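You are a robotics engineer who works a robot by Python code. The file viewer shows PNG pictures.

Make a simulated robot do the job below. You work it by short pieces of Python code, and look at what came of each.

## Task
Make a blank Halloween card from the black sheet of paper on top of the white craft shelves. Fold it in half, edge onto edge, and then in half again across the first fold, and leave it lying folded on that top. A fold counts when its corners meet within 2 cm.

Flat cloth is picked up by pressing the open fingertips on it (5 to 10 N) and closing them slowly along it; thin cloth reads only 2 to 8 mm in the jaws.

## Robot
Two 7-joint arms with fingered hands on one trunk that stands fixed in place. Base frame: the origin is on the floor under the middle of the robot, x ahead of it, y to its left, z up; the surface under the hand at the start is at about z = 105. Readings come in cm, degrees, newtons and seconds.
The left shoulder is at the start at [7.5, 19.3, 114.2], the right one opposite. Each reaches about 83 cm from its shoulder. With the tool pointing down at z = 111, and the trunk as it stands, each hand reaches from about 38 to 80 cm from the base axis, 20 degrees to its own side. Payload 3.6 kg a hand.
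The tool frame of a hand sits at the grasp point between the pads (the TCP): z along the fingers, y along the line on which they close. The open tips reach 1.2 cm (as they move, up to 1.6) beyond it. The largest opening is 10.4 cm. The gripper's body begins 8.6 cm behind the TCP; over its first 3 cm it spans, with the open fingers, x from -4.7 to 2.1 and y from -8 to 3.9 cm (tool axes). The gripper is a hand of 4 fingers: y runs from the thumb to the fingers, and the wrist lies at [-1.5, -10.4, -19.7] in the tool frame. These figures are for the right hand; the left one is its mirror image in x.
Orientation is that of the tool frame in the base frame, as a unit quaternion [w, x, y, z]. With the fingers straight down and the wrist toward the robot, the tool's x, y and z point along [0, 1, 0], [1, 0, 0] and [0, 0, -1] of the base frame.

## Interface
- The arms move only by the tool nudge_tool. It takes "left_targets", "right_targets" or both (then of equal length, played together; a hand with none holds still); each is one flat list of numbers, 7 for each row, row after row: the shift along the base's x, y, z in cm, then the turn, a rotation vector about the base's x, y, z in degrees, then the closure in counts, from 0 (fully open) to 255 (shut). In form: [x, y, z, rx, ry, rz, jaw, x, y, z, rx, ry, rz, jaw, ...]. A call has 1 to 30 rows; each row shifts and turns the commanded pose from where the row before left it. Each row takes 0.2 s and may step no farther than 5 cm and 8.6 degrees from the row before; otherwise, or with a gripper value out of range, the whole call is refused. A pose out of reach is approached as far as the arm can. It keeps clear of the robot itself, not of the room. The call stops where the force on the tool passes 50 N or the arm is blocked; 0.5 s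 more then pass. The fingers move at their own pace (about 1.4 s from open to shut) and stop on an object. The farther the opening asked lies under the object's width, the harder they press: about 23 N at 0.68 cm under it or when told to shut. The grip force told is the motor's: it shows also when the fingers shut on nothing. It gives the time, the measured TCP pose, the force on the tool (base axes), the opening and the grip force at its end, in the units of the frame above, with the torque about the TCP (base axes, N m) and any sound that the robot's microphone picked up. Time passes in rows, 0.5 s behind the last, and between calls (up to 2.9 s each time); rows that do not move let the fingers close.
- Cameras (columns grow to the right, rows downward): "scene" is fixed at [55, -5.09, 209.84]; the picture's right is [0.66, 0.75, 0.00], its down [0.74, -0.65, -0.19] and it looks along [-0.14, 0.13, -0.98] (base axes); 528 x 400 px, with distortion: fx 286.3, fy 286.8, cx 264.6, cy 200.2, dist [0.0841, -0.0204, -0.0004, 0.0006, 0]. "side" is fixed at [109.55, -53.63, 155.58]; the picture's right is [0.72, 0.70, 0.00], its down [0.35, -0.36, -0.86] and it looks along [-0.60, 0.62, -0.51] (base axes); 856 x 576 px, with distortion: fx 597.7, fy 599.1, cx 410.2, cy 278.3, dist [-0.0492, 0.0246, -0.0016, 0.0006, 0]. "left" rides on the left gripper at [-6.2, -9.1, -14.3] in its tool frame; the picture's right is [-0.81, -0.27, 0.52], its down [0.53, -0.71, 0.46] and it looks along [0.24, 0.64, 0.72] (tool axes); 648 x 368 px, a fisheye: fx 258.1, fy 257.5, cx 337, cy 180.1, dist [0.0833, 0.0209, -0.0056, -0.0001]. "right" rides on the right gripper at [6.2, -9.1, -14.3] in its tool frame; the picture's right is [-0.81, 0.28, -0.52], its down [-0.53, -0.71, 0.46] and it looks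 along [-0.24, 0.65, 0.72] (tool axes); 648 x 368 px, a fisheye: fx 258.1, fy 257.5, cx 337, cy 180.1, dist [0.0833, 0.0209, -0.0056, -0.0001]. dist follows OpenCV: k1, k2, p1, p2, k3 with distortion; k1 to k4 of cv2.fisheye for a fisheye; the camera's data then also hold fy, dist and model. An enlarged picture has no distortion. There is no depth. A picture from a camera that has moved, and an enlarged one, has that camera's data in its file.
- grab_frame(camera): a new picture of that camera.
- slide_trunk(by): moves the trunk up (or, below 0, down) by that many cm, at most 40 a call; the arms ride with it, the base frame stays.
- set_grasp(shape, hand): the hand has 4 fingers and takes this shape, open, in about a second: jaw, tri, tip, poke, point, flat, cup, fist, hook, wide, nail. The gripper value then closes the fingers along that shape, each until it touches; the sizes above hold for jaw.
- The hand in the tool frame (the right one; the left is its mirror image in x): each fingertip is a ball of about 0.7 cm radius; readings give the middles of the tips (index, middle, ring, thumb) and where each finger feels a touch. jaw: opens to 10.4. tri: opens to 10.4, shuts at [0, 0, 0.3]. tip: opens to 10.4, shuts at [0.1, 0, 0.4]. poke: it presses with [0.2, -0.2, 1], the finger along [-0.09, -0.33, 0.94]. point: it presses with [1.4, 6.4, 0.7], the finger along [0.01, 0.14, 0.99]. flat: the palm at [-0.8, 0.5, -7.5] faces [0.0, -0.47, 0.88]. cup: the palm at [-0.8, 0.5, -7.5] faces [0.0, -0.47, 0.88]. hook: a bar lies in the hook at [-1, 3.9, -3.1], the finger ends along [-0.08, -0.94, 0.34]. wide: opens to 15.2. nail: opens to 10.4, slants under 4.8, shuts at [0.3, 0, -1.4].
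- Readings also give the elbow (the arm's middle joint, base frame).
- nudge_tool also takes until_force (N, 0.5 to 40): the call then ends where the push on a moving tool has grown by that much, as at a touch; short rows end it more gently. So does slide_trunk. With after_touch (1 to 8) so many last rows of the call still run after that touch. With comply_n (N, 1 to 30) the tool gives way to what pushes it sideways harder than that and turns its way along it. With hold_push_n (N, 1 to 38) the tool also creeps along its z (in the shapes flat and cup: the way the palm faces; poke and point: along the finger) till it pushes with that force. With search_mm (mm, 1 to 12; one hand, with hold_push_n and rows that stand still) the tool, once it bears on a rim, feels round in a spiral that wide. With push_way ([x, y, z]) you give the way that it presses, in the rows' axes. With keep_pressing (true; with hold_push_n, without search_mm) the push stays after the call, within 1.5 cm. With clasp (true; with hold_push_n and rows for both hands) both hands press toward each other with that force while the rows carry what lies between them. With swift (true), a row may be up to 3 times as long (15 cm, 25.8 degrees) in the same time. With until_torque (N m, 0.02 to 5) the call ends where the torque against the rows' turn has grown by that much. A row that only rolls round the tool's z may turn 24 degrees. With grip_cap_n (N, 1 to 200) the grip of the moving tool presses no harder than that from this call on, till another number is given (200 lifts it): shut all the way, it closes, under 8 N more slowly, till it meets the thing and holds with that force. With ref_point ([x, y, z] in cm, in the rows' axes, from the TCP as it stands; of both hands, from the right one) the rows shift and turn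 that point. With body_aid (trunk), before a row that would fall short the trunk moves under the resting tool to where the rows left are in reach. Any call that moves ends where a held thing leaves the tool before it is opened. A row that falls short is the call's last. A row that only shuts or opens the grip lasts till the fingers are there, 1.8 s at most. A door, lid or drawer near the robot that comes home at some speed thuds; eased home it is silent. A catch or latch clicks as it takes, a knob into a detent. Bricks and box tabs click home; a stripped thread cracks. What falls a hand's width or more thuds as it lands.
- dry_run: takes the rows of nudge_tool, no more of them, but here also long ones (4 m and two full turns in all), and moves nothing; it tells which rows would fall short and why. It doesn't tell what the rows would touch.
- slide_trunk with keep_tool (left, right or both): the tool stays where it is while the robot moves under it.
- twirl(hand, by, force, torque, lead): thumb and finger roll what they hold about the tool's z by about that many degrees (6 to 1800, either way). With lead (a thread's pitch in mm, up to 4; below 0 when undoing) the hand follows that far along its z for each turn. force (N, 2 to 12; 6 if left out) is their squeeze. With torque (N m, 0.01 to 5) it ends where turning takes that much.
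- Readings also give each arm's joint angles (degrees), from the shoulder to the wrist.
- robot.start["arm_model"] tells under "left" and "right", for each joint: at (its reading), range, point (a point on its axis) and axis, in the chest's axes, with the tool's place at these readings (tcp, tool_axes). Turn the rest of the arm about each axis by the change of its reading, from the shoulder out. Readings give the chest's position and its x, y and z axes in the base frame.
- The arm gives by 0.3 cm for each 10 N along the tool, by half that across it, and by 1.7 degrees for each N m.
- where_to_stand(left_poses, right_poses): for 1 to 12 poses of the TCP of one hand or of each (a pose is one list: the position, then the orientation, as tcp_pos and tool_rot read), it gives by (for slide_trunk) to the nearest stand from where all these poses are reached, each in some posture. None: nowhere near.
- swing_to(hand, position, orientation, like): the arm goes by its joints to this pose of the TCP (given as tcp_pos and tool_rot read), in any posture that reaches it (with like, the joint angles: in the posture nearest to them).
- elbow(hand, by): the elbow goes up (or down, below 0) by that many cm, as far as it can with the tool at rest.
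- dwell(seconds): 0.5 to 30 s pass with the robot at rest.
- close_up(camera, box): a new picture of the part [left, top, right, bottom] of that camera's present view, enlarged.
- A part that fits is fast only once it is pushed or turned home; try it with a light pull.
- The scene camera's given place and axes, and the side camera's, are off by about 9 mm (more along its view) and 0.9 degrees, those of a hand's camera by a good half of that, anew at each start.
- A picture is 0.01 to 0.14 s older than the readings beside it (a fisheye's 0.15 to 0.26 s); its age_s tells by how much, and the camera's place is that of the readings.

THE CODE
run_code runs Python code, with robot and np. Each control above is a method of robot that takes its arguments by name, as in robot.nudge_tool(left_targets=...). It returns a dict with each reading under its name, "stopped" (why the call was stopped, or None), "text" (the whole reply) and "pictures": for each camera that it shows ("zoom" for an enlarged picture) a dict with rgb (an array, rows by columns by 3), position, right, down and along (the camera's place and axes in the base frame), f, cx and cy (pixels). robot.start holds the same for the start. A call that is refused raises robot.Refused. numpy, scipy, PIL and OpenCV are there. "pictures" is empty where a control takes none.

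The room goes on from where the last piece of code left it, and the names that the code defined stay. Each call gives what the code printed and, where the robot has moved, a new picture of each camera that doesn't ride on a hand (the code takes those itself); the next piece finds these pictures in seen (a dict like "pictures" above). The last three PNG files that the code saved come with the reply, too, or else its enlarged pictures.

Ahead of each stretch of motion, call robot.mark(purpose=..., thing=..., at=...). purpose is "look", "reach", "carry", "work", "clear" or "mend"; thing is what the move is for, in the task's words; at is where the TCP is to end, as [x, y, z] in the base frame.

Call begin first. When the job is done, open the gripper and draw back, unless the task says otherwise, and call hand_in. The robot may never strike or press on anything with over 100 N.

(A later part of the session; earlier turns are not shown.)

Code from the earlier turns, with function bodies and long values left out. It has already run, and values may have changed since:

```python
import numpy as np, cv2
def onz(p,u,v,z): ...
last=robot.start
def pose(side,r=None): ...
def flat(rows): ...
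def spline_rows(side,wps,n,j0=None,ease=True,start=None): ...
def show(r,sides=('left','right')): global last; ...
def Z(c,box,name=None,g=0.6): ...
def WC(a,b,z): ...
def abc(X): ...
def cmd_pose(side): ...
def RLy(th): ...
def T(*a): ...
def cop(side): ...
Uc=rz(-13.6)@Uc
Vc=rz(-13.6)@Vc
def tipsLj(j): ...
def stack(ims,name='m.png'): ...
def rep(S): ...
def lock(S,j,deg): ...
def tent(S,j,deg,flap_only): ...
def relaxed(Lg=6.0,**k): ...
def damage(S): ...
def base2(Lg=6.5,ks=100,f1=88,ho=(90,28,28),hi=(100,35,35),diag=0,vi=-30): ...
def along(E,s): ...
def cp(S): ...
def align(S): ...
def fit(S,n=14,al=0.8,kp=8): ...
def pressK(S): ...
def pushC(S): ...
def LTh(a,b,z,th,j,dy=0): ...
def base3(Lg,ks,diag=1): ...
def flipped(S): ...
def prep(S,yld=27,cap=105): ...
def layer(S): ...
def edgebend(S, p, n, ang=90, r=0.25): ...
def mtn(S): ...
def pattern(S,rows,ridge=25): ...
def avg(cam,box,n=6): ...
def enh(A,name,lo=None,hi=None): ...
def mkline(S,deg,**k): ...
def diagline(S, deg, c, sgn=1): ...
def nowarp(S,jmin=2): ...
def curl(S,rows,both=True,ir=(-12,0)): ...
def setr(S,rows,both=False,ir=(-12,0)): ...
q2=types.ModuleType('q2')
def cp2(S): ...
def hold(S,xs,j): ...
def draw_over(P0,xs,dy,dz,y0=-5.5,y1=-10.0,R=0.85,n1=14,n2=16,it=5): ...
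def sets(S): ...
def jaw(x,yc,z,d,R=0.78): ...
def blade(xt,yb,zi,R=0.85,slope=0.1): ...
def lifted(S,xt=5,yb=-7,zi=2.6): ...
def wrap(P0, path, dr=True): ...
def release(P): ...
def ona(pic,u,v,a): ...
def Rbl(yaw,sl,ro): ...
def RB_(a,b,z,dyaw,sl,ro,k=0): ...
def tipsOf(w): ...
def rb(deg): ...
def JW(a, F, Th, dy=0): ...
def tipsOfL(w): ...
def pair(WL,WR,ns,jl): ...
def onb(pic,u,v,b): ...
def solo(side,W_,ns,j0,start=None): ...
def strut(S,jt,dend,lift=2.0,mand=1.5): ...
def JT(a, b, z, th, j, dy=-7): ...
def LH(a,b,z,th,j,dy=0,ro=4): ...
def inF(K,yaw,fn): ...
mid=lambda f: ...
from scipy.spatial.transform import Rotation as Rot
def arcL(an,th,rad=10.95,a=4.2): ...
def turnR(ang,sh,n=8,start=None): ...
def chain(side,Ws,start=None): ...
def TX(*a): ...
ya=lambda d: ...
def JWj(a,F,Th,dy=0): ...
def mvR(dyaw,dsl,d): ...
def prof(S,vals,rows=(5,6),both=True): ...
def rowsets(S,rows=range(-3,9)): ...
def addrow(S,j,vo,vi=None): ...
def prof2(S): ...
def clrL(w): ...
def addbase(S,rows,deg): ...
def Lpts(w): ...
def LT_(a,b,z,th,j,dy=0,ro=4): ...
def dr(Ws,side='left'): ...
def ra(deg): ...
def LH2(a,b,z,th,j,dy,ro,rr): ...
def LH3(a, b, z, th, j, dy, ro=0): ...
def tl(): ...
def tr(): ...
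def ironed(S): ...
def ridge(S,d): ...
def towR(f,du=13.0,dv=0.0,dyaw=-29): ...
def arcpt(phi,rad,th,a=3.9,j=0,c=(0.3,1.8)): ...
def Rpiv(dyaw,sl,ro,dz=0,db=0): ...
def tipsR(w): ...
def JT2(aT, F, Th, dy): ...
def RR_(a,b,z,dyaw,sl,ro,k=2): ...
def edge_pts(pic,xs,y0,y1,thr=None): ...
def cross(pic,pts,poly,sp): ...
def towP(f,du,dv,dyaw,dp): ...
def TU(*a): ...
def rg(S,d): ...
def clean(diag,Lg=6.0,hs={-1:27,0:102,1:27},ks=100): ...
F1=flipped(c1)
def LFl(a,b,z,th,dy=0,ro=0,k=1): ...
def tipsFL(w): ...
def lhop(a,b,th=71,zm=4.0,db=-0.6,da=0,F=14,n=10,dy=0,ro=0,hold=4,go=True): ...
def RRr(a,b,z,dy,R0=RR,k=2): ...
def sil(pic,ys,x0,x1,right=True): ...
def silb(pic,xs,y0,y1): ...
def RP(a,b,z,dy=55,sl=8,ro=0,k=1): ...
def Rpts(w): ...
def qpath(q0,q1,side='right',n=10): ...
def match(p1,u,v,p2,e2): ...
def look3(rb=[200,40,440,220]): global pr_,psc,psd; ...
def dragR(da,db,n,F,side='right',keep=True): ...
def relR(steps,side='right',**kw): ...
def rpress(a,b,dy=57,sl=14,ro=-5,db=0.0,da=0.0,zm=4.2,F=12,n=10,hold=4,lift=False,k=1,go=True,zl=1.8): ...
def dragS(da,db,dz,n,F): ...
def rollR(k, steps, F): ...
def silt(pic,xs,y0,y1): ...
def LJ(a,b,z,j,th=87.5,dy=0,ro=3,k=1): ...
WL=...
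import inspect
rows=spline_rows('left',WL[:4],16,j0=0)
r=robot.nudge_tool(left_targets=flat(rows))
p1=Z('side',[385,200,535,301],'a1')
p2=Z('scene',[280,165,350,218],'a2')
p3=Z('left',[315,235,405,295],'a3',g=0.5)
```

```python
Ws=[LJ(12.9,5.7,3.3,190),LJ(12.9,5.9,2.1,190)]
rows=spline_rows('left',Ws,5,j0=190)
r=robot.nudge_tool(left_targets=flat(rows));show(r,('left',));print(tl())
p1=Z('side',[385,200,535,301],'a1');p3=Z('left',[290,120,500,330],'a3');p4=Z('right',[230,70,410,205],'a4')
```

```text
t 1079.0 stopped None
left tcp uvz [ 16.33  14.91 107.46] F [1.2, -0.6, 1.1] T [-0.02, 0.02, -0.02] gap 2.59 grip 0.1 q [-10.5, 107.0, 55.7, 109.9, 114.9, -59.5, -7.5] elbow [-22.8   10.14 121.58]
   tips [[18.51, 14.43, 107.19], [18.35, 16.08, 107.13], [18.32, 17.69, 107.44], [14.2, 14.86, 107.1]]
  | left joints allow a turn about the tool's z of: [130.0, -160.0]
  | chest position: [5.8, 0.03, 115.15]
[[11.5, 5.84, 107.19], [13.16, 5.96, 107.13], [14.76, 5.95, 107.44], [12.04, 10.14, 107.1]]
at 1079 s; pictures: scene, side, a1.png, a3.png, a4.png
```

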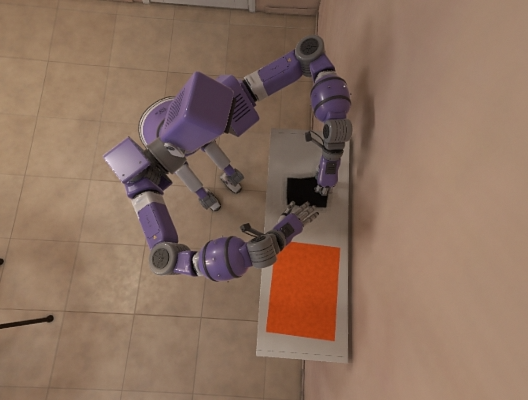

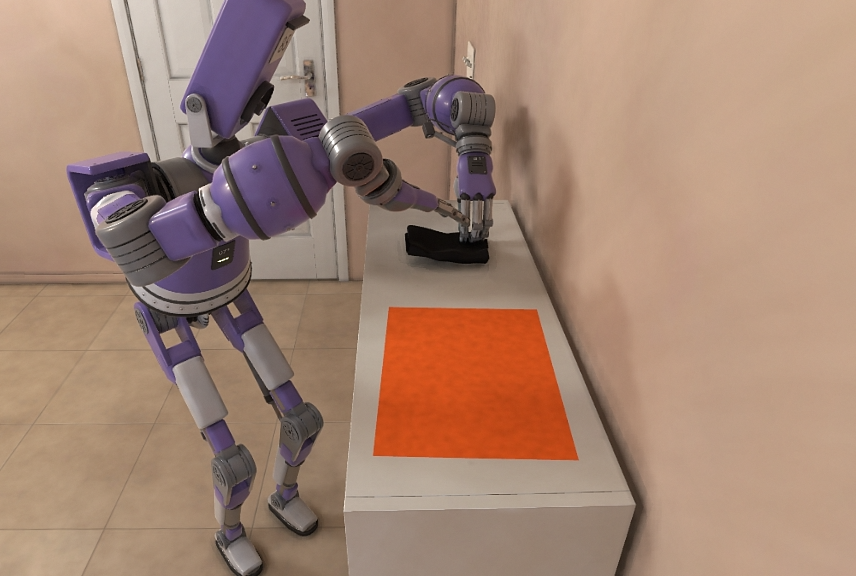

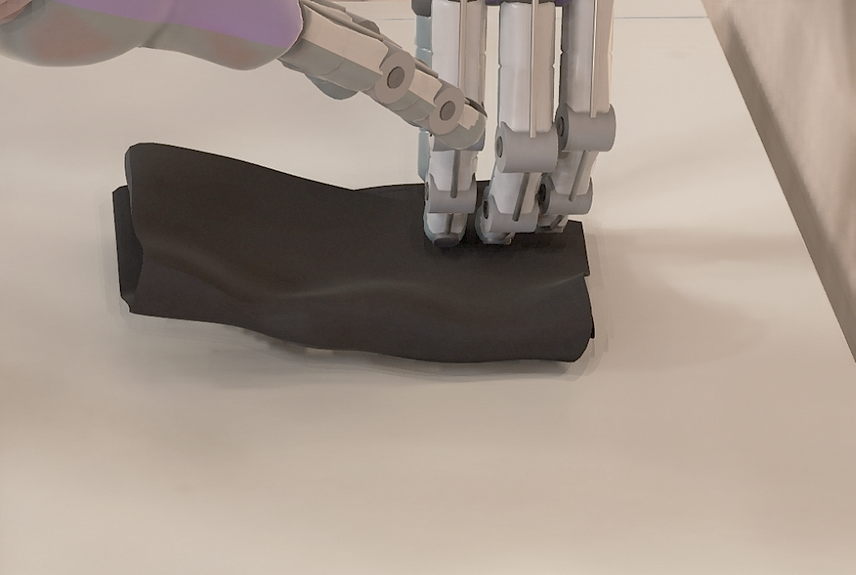

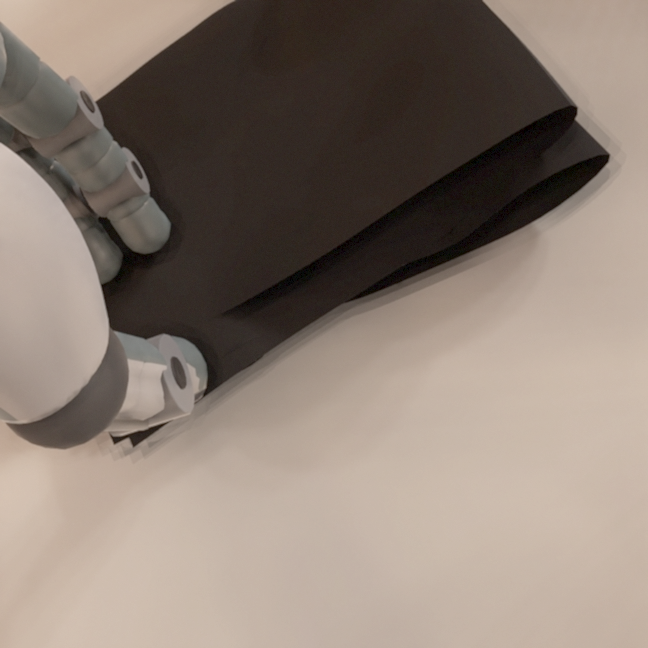

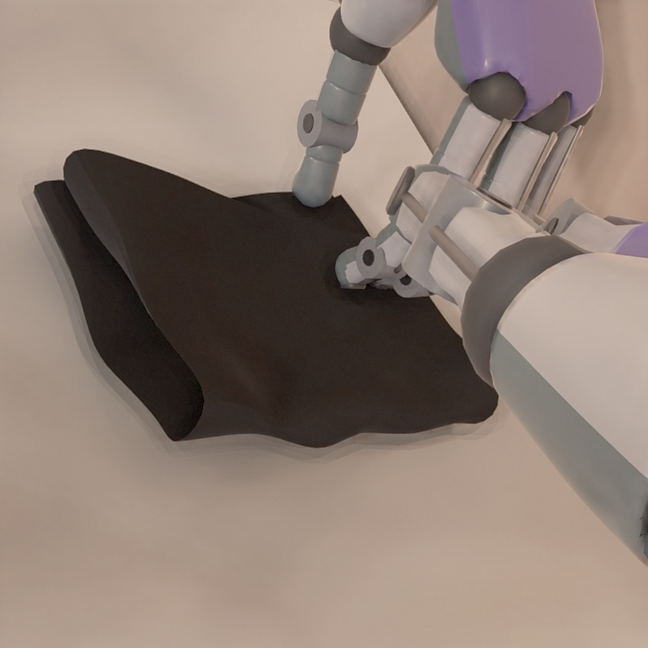

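```python
print('K',T((p1,131,312),(p4,178,440)))
print('M1',T((p1,132,144),(p4,74,150),(p3,577,112)))
print('M2',T((p1,115,190),(p4,36,186),(p3,609,157)))
p3=Z('left',[305,195,395,275],'a3',g=0.45);p4=Z('right',[285,105,345,160],'a4',g=0.45);p1=Z('side',[465,225,505,270],'a1',g=0.45)
```

```text
K ([0.7, -0.3, 107.8], [0.18, 0.18])
M1 ([1.6, 9.9, 108.4], [0.08, 0.41, 0.34])
M2 ([1.0, 10.2, 106.6], [0.09, 0.38, 0.29])
at 1079 s; pictures: a3.png, a4.png, a1.png
```

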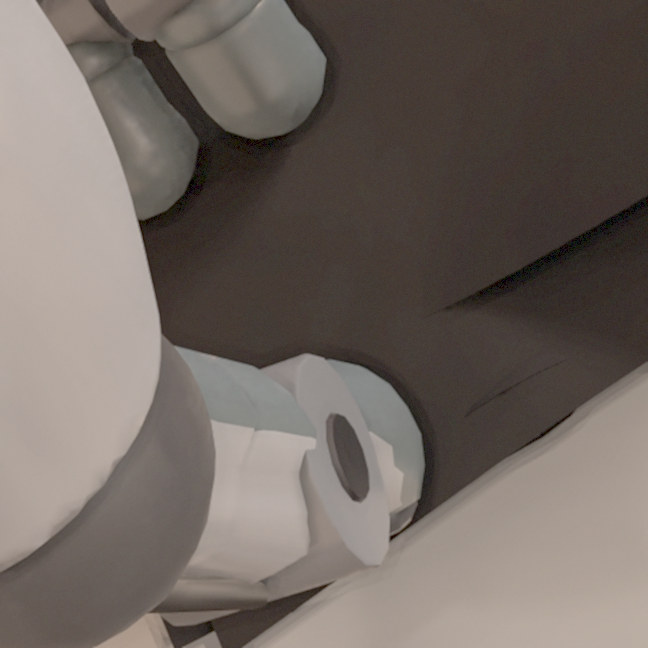

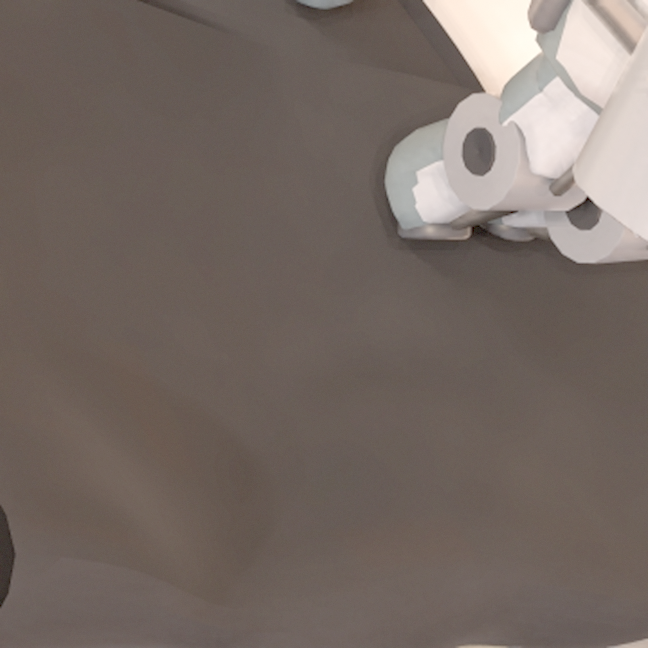

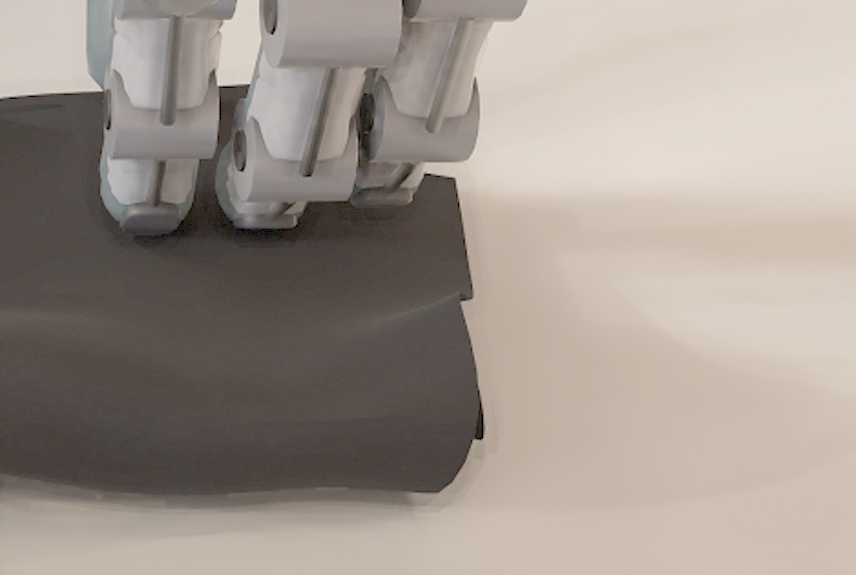

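```python
for n,pp,(u,v),z in [('Dedge',p3,(440,310),106.3),('Aedge',p3,(420,515),106.1),('Aedge',p3,(520,455),106.1),('Dedge',p4,(260,42),106.3),('D',p4,(485,92),106.3),('D',p1,(457,179),106.3),('valley',p1,(472,298),106.0),('H',p1,(440,490),105.8)]:
    print(n,abc(onz(pp,u,v,z)).round(1))
```

```text
Dedge [ 10.5   9.2 106.3]
Aedge [ 11.4  10.9 106.1]
Aedge [ 10.3  10.8 106.1]
Dedge [ 11.1   9.  106.3]
D [ 14.8   8.1 106.3]
D [ 15.9   7.1 106.3]
valley [ 15.5   4.  106. ]
H [ 14.   -1.2 105.8]
at 1079 s; pictures: none, as the robot has not moved
```

```python
Ws=[LJ(12.9,5.9,1.9,179,87.0),LJ(12.9,5.9,1.3,179,87.0)]
print(tipsOfL(Ws[-1]),tipsOfL(LJ(12.9,5.9,2.1,190)))
pc,Rc=cmd_pose('left')
rows=solo('left',Ws,[2,2],190,start=LJ(12.9,5.9,2.1,190)[:2])
print(np.round(rows,2))
```

```text
[[11.2, 5.9, 106.5], [12.9, 5.9, 106.3], [14.6, 5.8, 106.6], [11.8, 10.5, 106.3]] [[11.2, 5.9, 107.3], [12.9, 5.9, 107.1], [14.6, 5.8, 107.4], [11.8, 10.1, 107.2]]
[[ -0.09   0.07  -0.11  -0.16  -0.19   0.01 184.  ]
 [ -0.09   0.07  -0.11  -0.16  -0.19   0.01 179.  ]
 [  0.     0.    -0.3    0.     0.     0.   179.  ]
 [  0.     0.    -0.3    0.     0.     0.   179.  ]]
at 1079 s; pictures: scene, side
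```

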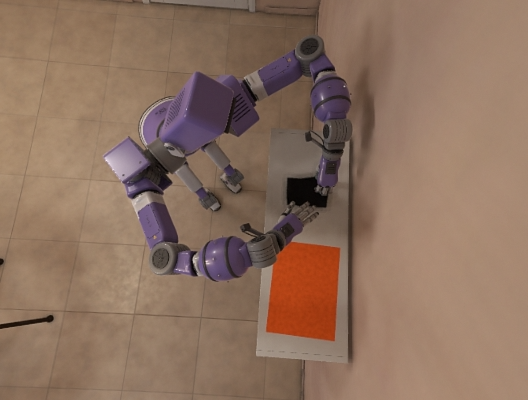

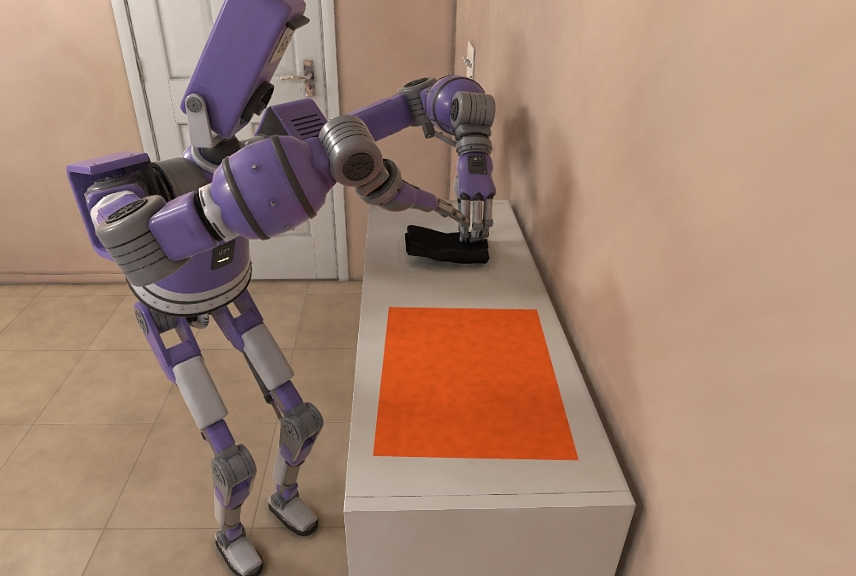

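```python
for j in (179,200,220,240,255): print(j,tipsLj(j).round(2).tolist())
Ws=[LJ(12.9,5.9,1.9,178,86.5),LJ(12.9,5.9,1.35,178,86.5)]
rows=solo('left',Ws,[2,2],190,start=LJ(12.9,5.9,2.1,190)[:2])
r=robot.nudge_tool(left_targets=flat(rows));print(r['left_contact_force'],tl())
r=robot.nudge_tool(left_targets=[0,0,0,0,0,0,178]*4,hold_push_n=10,push_way=[0,0,-1]);show(r,('left',));print(tl(),abc(cop('left')).round(1))
p3=Z('left',[290,150,430,290],'a3',g=0.45);p4=Z('right',[230,70,410,205],'a4');p1=Z('side',[385,200,535,301],'a1')
```

```text
179 [[-0.6, 2.25, 0.3], [1.1, 2.25, 0.4], [2.8, 2.35, 0.0], [0.0, -2.35, 0.2]]
200 [[-0.6, 1.82, 0.3], [1.1, 1.82, 0.4], [2.8, 1.92, 0.0], [0.0, -1.92, 0.2]]
220 [[-0.6, 1.41, 0.3], [1.1, 1.41, 0.4], [2.8, 1.51, 0.0], [0.0, -1.51, 0.2]]
240 [[-0.6, 1.01, 0.3], [1.1, 1.01, 0.4], [2.8, 1.11, 0.0], [0.0, -1.11, 0.2]]
255 [[-0.6, 0.7, 0.3], [1.1, 0.7, 0.4], [2.8, 0.8, 0.0], [0.0, -0.8, 0.2]]
[-0.7, -0.4, 1.4] [[11.5, 5.84, 107.19], [13.16, 5.96, 107.13], [14.76, 5.95, 107.44], [12.04, 10.14, 107.1]]
t 1081.6 stopped None
left tcp uvz [ 16.02  14.76 106.25] F [-1.7, 2.7, 10.5] T [0.07, 0.15, 0.01] gap 2.96 grip 5.1 q [-11.1, 105.3, 54.7, 111.5, 113.5, -57.8, -7.8] elbow [-23.26  10.05 120.99]
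   tips [[18.26, 14.23, 106.03], [17.94, 15.9, 106.09], [17.67, 17.49, 106.26], [14.16, 14.68, 105.96]]
  | left_mean force: [-0.66, 0.91, 7.65]
  | left_touch: [-, -, -, [-0.39, -2.05, 1.06]]
  | right_mean force: [-0.41, 0.02, 0.08]
  | left joints allow a turn about the tool's z of: [160.0, -170.0]
  | chest position: [5.64, -0.07, 115.12]
[[11.3, 6.1, 106.03], [12.98, 6.38, 106.09], [14.58, 6.6, 106.26], [11.87, 10.18, 105.96]] [ 11.3   9.5 105. ]
at 1082 s; pictures: scene, side, a3.png, a4.png, a1.png
```

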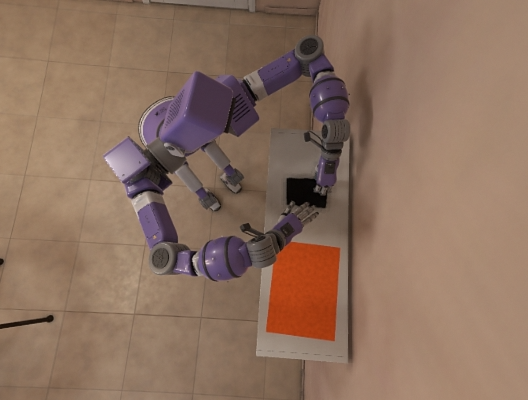

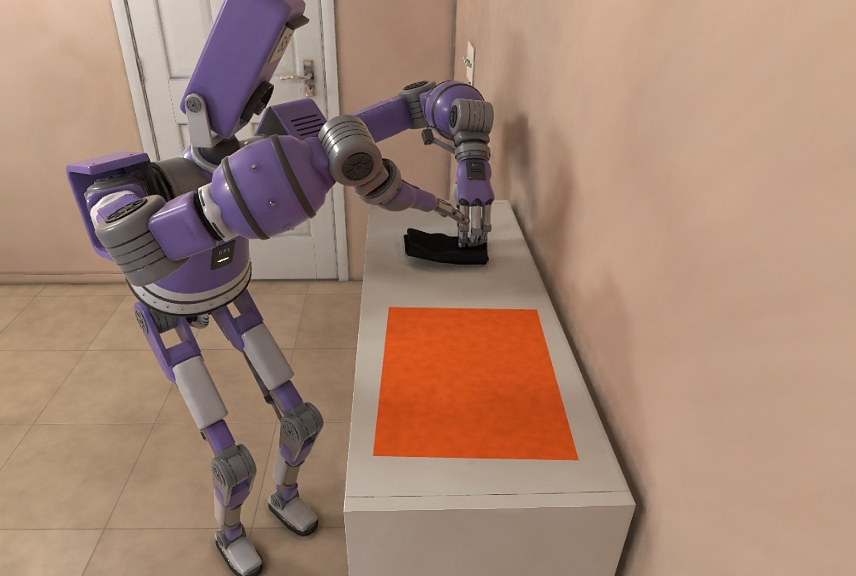

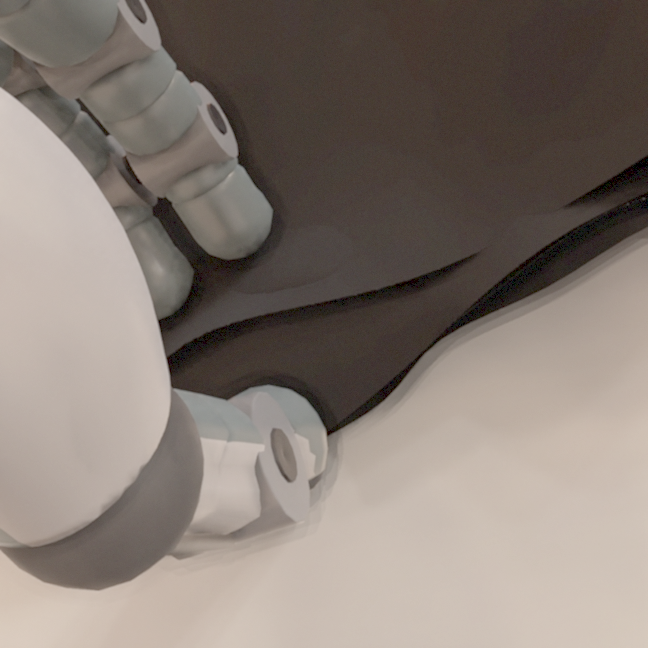

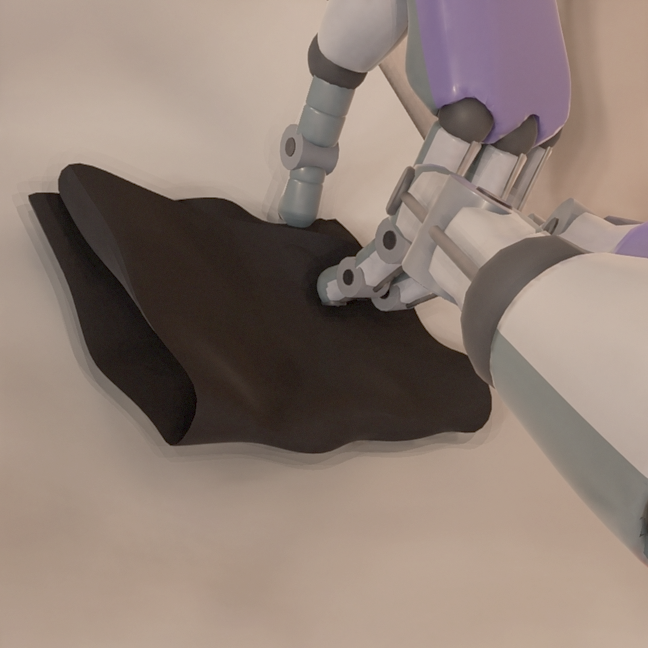

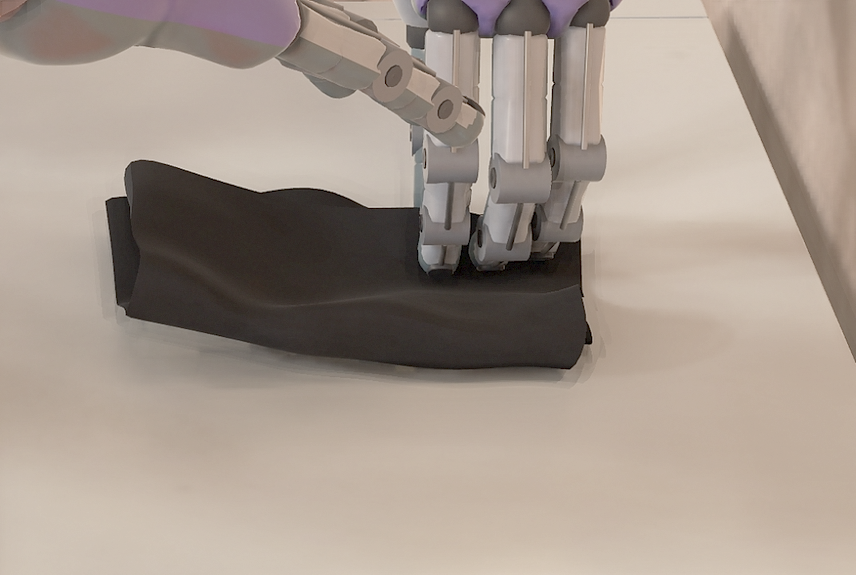

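```python
for n,pp,(u,v),z in [('Dedge',p3,(170,358),106.0),('Dedge',p3,(260,316),106.0),('Dedge',p3,(400,282),106.0),('Dedge',p3,(480,254),106.2),('Aedge',p3,(330,432),105.5),('Aedge',p3,(400,380),105.7),('H',p1,(572,367),105.8),('A',p4,(333,220),105.8)]:
    print(n,abc(onz(pp,u,v,z)).round(1))
print('K',T((p1,126,316),(p4,176,445)))
print('M1',T((p1,130,162),(p4,70,165)))
print('M2',T((p1,107,201),(p4,29,194)))
print('H',T((p1,572,367),(p4,486,428)))
print(last['left_fingertips'])
```

```text
Dedge [ 12.7   8.2 106. ]
Dedge [ 11.1   8.3 106. ]
Dedge [  8.8   9.  106. ]
Dedge [  7.5   9.4 106.2]
Aedge [ 10.8  10.4 105.5]
Aedge [  9.4  10.3 105.7]
H [ 13.9  -1.6 105.8]
A [ 13.7   9.4 105.8]
K ([0.5, -0.3, 107.7], [0.16, 0.16])
M1 ([1.4, 9.1, 108.2], [0.09, 0.09])
M2 ([0.7, 9.5, 106.6], [0.09, 0.09])
H ([14.0, -1.7, 106.2], [0.35, 0.35])
[[-0.58, 2.21, 0.37], [1.09, 1.94, 0.2], [2.68, 1.74, -0.06], [0.0, -1.87, 0.19]]
at 1082 s; pictures: none, as the robot has not moved
```

```python
def tiltrow(dth):
    R0=RLy(86.5);R1=RLy(86.5+dth);return np.degrees(Rot.from_matrix(R1@R0.T).as_rotvec())
print(tiltrow(1),Uc,Vc)
bdir=WC(0,1,105)-WC(0,0,105);adir=WC(1,0,105)-WC(0,0,105)
rows=[[0,0,0,*tiltrow(1.0),178],[0,0,0,*tiltrow(1.0),178]]
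for j in (188,198,208): rows.append([*(bdir*0.2),0,0,0,j])
rows.append([0,0,0,0,0,0,208])
robot.mark(purpose='mend',thing='black sheet: top layer of the card',at=(pose('left')[0]+bdir*1.0).round(1).tolist())
r=robot.nudge_tool(left_targets=flat(rows),hold_push_n=13,push_way=[0,0,-1]);show(r,('left',));print(tl(),abc(cop('left')).round(1))
p3=Z('left',[290,150,430,290],'a3',g=0.45);p4=Z('right',[230,70,410,205],'a4');p1=Z('side',[385,200,535,301],'a1')
```

```text
[0.66 0.75 0.  ] [0.66 0.75 0.  ] [-0.75  0.66  0.  ]
t 1083.6 stopped None
left tcp uvz [ 15.45  14.73 106.06] F [0.2, -1.7, 10.6] T [-0.11, -0.11, -0.04] gap 1.95 grip 8.0 q [-10.5, 105.0, 54.4, 111.7, 113.1, -58.8, -7.7] elbow [-23.34   9.91 120.84]
   tips [[17.03, 14.15, 105.9], [16.83, 15.94, 105.83], [16.69, 17.43, 105.93], [14.53, 14.69, 106.06]]
  | left joints allow a turn about the tool's z of: [140.0, -170.0]
  | chest position: [5.65, -0.11, 115.12]
[[11.26, 7.33, 105.9], [13.05, 7.48, 105.83], [14.54, 7.58, 105.93], [11.86, 9.82, 106.06]] [ 11.9   7.6 105. ]
at 1084 s; pictures: scene, side, a3.png, a4.png, a1.png
```

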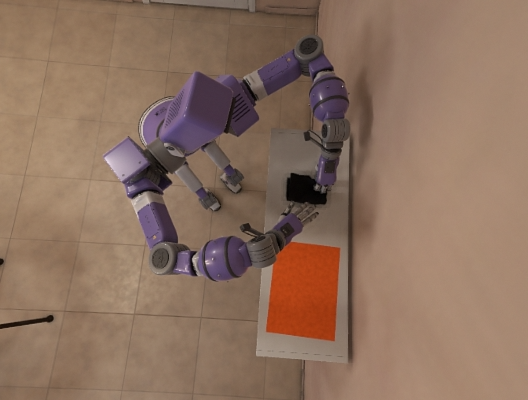

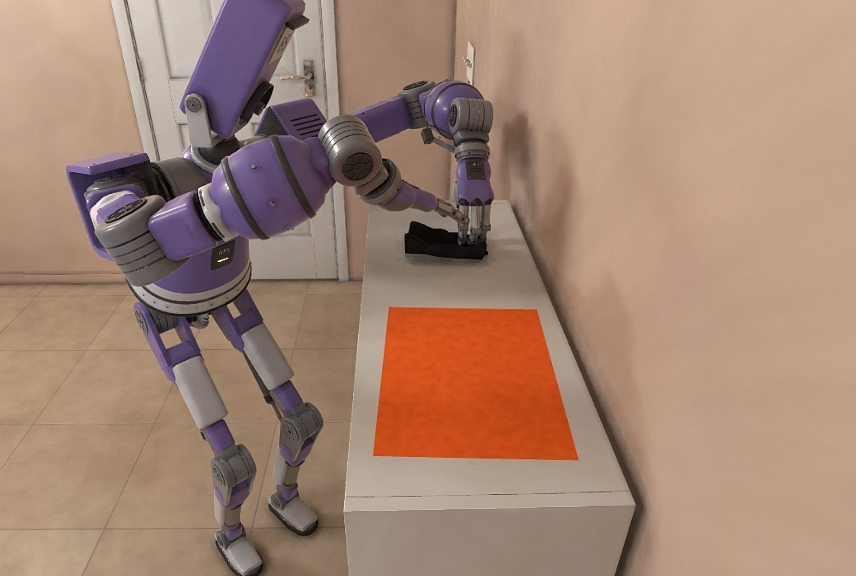

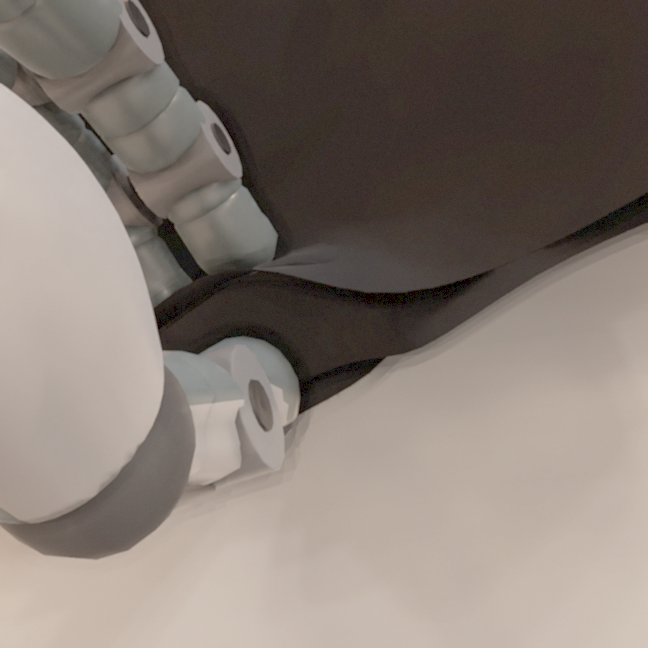

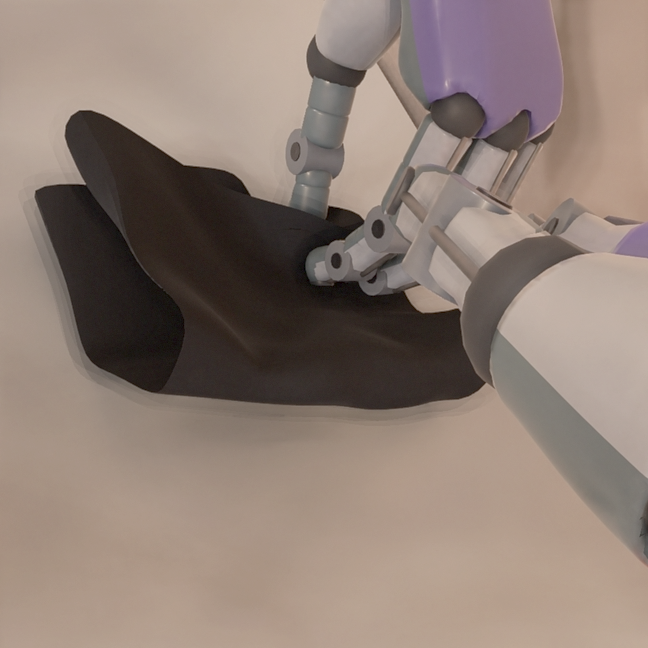

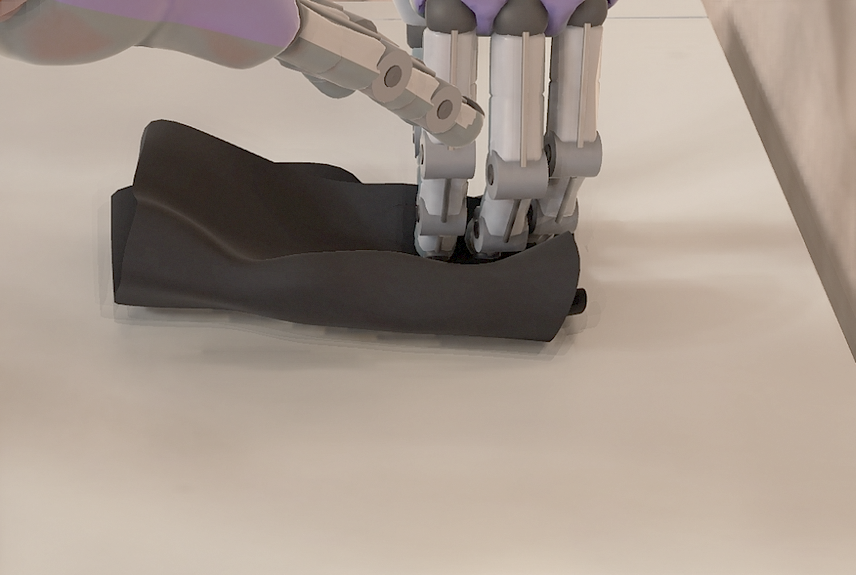

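```python
import importlib
for m in ('mujoco','numba','torch','jax','cffi'):
    print(m, importlib.util.find_spec(m) is not None)
import shutil,os;print(shutil.which('gcc'),shutil.which('cc'),os.cpu_count())
p2=Z('scene',[280,165,350,218],'a2')
```

```text
mujoco True
numba False
torch False
jax False
cffi False
None None 2
at 1084 s; pictures: a2.png
```

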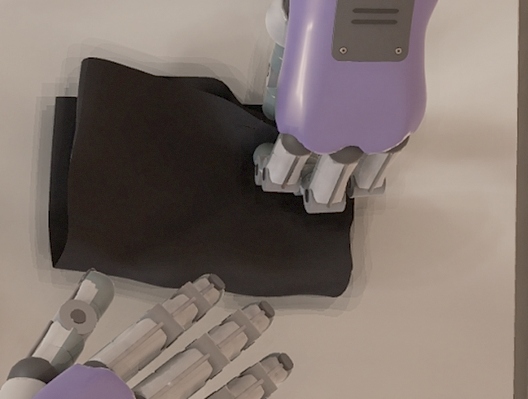

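```python
print('K',T((p1,116,303),(p4,160,391),(p2,52,267)))
print('M1',T((p1,150,122),(p4,72,114),(p2,83,58)))
print('M2',T((p1,112,195),(p4,36,190),(p2,56,97)))
print('H',T((p1,553,341),(p2,342,296)))
print('hump',T((p1,571,233),(p2,352,235)))
p1=Z('side',[465,228,500,263],'a1',g=0.45);p4=Z('right',[300,110,380,190],'a4',g=0.45);p3=Z('left',[305,185,385,265],'a3',g=0.4)
```

```text
K ([0.6, 1.4, 107.5], [0.47, 0.49, 0.11])
M1 ([2.2, 11.3, 108.4], [0.05, 0.21, 0.2])
M2 ([0.9, 9.9, 106.6], [0.1, 0.21, 0.14])
H ([14.1, 0.4, 105.7], [0.46, 0.46])
hump ([14.6, 2.9, 108.1], [0.05, 0.05])
at 1084 s; pictures: a1.png, a4.png, a3.png
```

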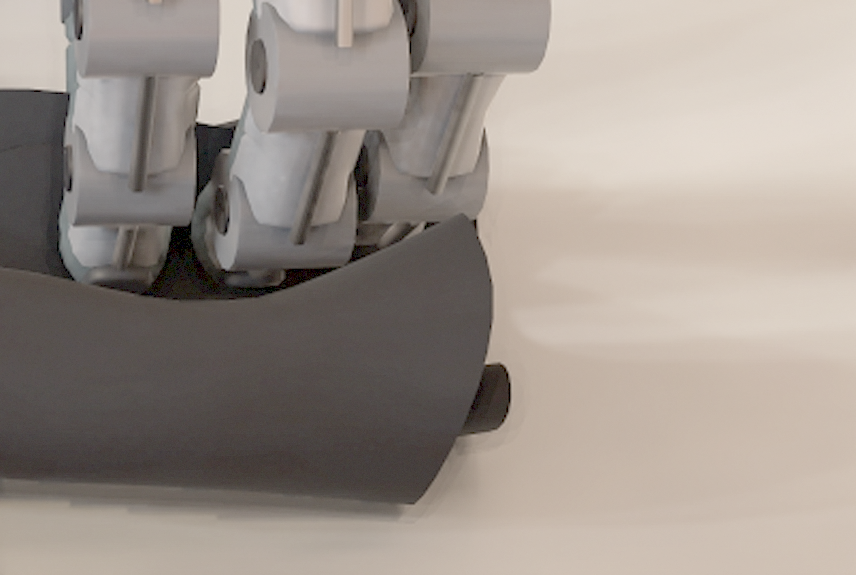

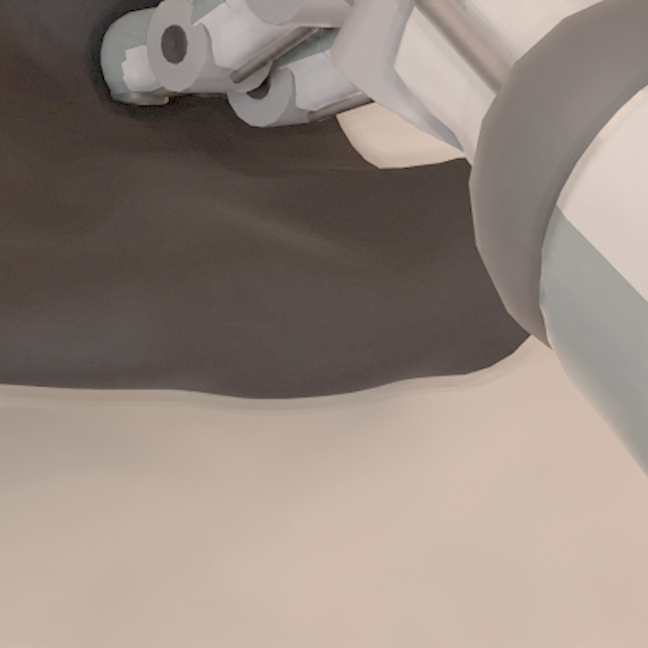

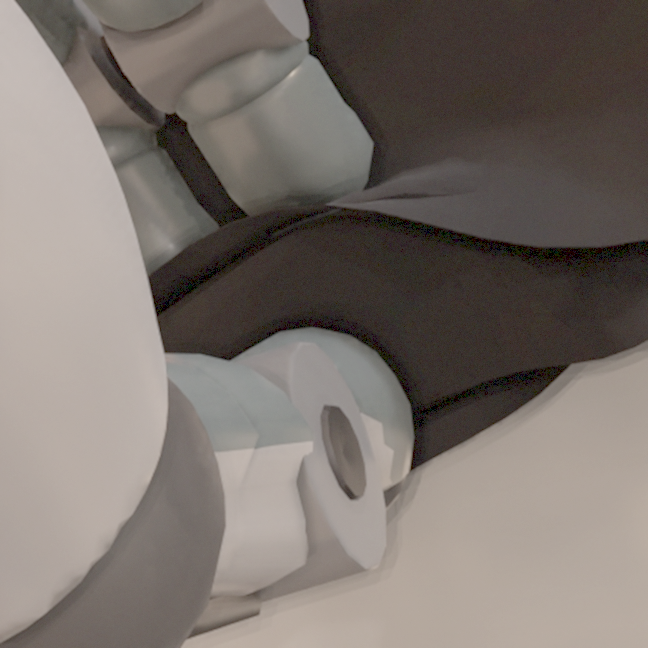

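```python
p1=Z('side',[385,200,535,301],'a1',g=0.45);p2=Z('scene',[280,165,350,218],'a2',g=0.45);p4=Z('right',[230,70,410,205],'a4',g=0.45)
```

```text
at 1084 s; pictures: a1.png, a2.png, a4.png
```

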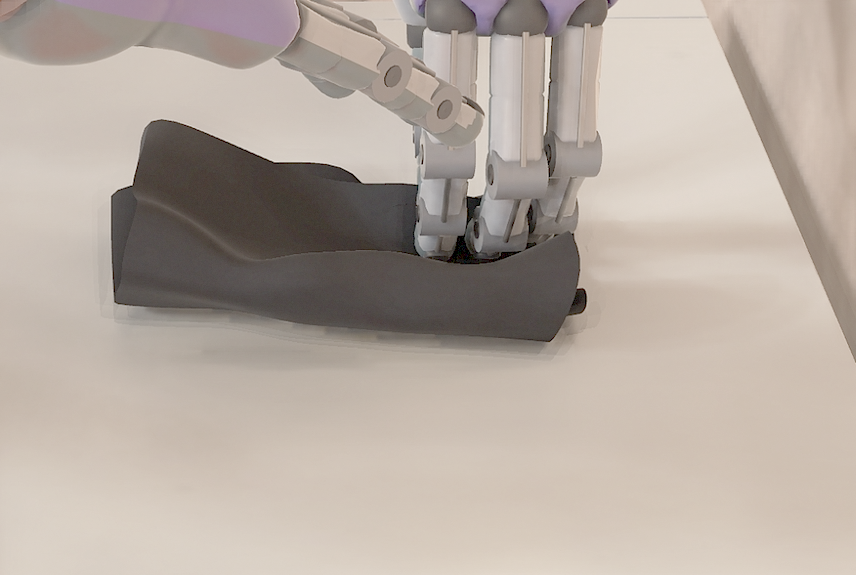

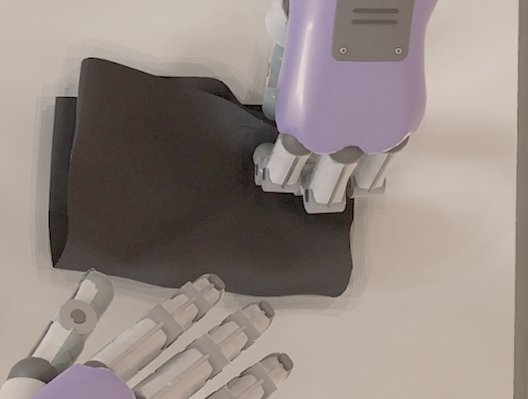

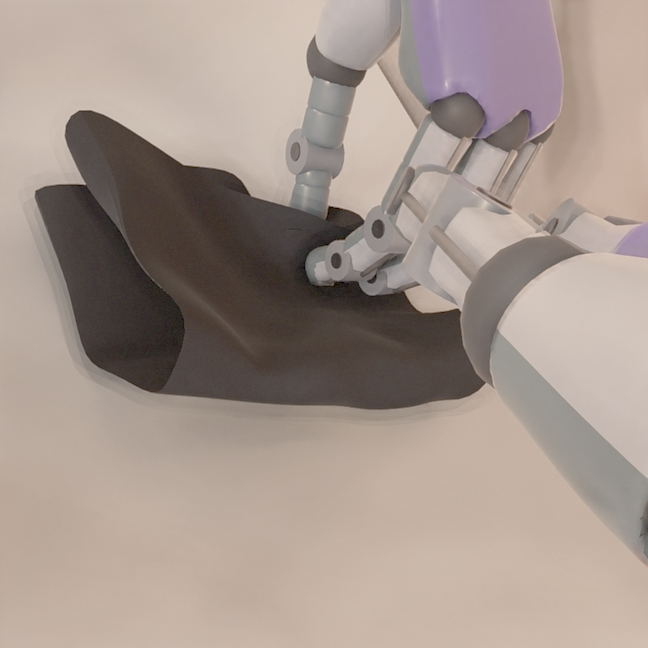

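```python
def line_at(pic,pts,a,zs=(106,108,110)):
    out=[]
    for z in zs:
        Q=np.array([abc(onz(pic,u,v,z)) for u,v in pts]);o=np.argsort(Q[:,0]);out.append(round(float(np.interp(a,Q[o,0],Q[o,1],left=np.nan,right=np.nan)),1))
    return out
sb=silb(p1,range(120,552,6),280,380)
st=np.array([(250,260),(300,253),(350,250),(400,252),(440,261),(470,263),(500,258),(540,246),(571,233)])
cb=np.array([(52,267),(100,272),(150,281),(200,288),(250,291),(300,295),(342,296)])
rb_=np.array([(160,391),(220,399),(300,405),(340,405),(380,409),(420,404),(460,399),(484,386)])
for a in (3,6,9,12,13.5):
    print(a,'side low',line_at(p1,sb,a),'side top',line_at(p1,st,a),'scene',line_at(p2,cb,a),'right',line_at(p4,rb_,a))
print(abc(p4['position']).round(1))
```

```text
3 side low [2.4, -1.4, -5.3] side top [nan, nan, nan] scene [1.5, 1.1, 0.7] right [2.2, 0.6, -0.9]
6 side low [1.4, -2.6, -6.6] side top [6.2, 2.4, -1.4] scene [0.9, 0.6, 0.2] right [1.4, -0.1, -1.6]
9 side low [0.2, -3.6, -7.5] side top [6.2, 2.3, -2.0] scene [0.6, 0.3, -0.1] right [0.7, -0.7, -1.8]
12 side low [-0.5, -4.2, nan] side top [5.2, 1.5, -1.9] scene [0.4, 0.0, -0.3] right [0.3, -0.8, nan]
13.5 side low [nan, nan, nan] side top [5.7, 2.3, -1.0] scene [0.3, -0.0, -0.4] right [0.2, nan, nan]
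[-11.3  -9.2 125.8]
at 1084 s; pictures: none, as the robot has not moved
```

```python
print(q2.__file__ if hasattr(q2,'__file__') else q2)
S=F1;print(S.sg,S.B**(1/3),S.h,np.degrees(S.yld),[k for k in dir(S) if k in('Y','cap')])
for nm in ('Y','cap'):
    try: print(nm,np.unique(np.round(np.degrees(getattr(S,nm)))))
    except Exception as e: print(e)
for j in range(-5,5): print(j,np.degrees(S.th0[S.line(j=j,ir=(-12,0))]).round(0)[::2],np.degrees(S.th0[S.line(j=j,ir=(0,12))]).round(0)[::2])
for i in range(-3,4): print('i',i,np.degrees(S.th0[S.line(i=i)]).round(0)[::2])
print(rep(F1));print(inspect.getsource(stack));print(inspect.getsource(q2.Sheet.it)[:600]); print(type(S) is q2.Sheet)
print(open(q2.__file__).read()[:900])
```

```text
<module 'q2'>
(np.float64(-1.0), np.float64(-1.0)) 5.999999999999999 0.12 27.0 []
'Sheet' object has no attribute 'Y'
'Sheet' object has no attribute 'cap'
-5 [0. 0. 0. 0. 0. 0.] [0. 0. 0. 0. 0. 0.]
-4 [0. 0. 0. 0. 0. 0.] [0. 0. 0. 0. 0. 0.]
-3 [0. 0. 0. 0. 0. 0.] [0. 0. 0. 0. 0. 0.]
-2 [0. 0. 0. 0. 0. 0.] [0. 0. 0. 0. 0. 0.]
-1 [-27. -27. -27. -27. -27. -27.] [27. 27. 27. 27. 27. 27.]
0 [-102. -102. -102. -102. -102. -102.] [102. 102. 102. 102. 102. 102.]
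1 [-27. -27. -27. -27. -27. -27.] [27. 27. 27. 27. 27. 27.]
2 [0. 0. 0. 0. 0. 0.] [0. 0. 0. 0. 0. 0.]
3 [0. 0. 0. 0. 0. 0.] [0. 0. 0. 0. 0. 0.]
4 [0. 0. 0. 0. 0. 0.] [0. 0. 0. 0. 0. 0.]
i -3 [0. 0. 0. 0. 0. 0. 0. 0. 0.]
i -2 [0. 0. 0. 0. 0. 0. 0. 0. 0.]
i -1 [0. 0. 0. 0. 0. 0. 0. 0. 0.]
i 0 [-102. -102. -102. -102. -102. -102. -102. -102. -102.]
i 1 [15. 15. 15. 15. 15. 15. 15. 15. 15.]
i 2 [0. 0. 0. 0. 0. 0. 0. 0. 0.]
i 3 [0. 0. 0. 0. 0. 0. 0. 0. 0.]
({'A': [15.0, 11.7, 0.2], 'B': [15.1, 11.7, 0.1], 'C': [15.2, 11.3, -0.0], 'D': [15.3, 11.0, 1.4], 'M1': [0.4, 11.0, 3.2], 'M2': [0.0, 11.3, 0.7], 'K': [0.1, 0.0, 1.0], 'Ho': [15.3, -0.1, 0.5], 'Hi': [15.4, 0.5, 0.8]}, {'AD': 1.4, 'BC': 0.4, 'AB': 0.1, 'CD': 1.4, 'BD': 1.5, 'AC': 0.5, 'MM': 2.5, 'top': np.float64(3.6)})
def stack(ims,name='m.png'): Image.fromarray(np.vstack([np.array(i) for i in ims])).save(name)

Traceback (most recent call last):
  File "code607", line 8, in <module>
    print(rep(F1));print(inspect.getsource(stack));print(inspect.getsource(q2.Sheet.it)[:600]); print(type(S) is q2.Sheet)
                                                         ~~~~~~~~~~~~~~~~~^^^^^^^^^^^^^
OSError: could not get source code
at 1084 s; pictures: none, as the robot has not moved
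```

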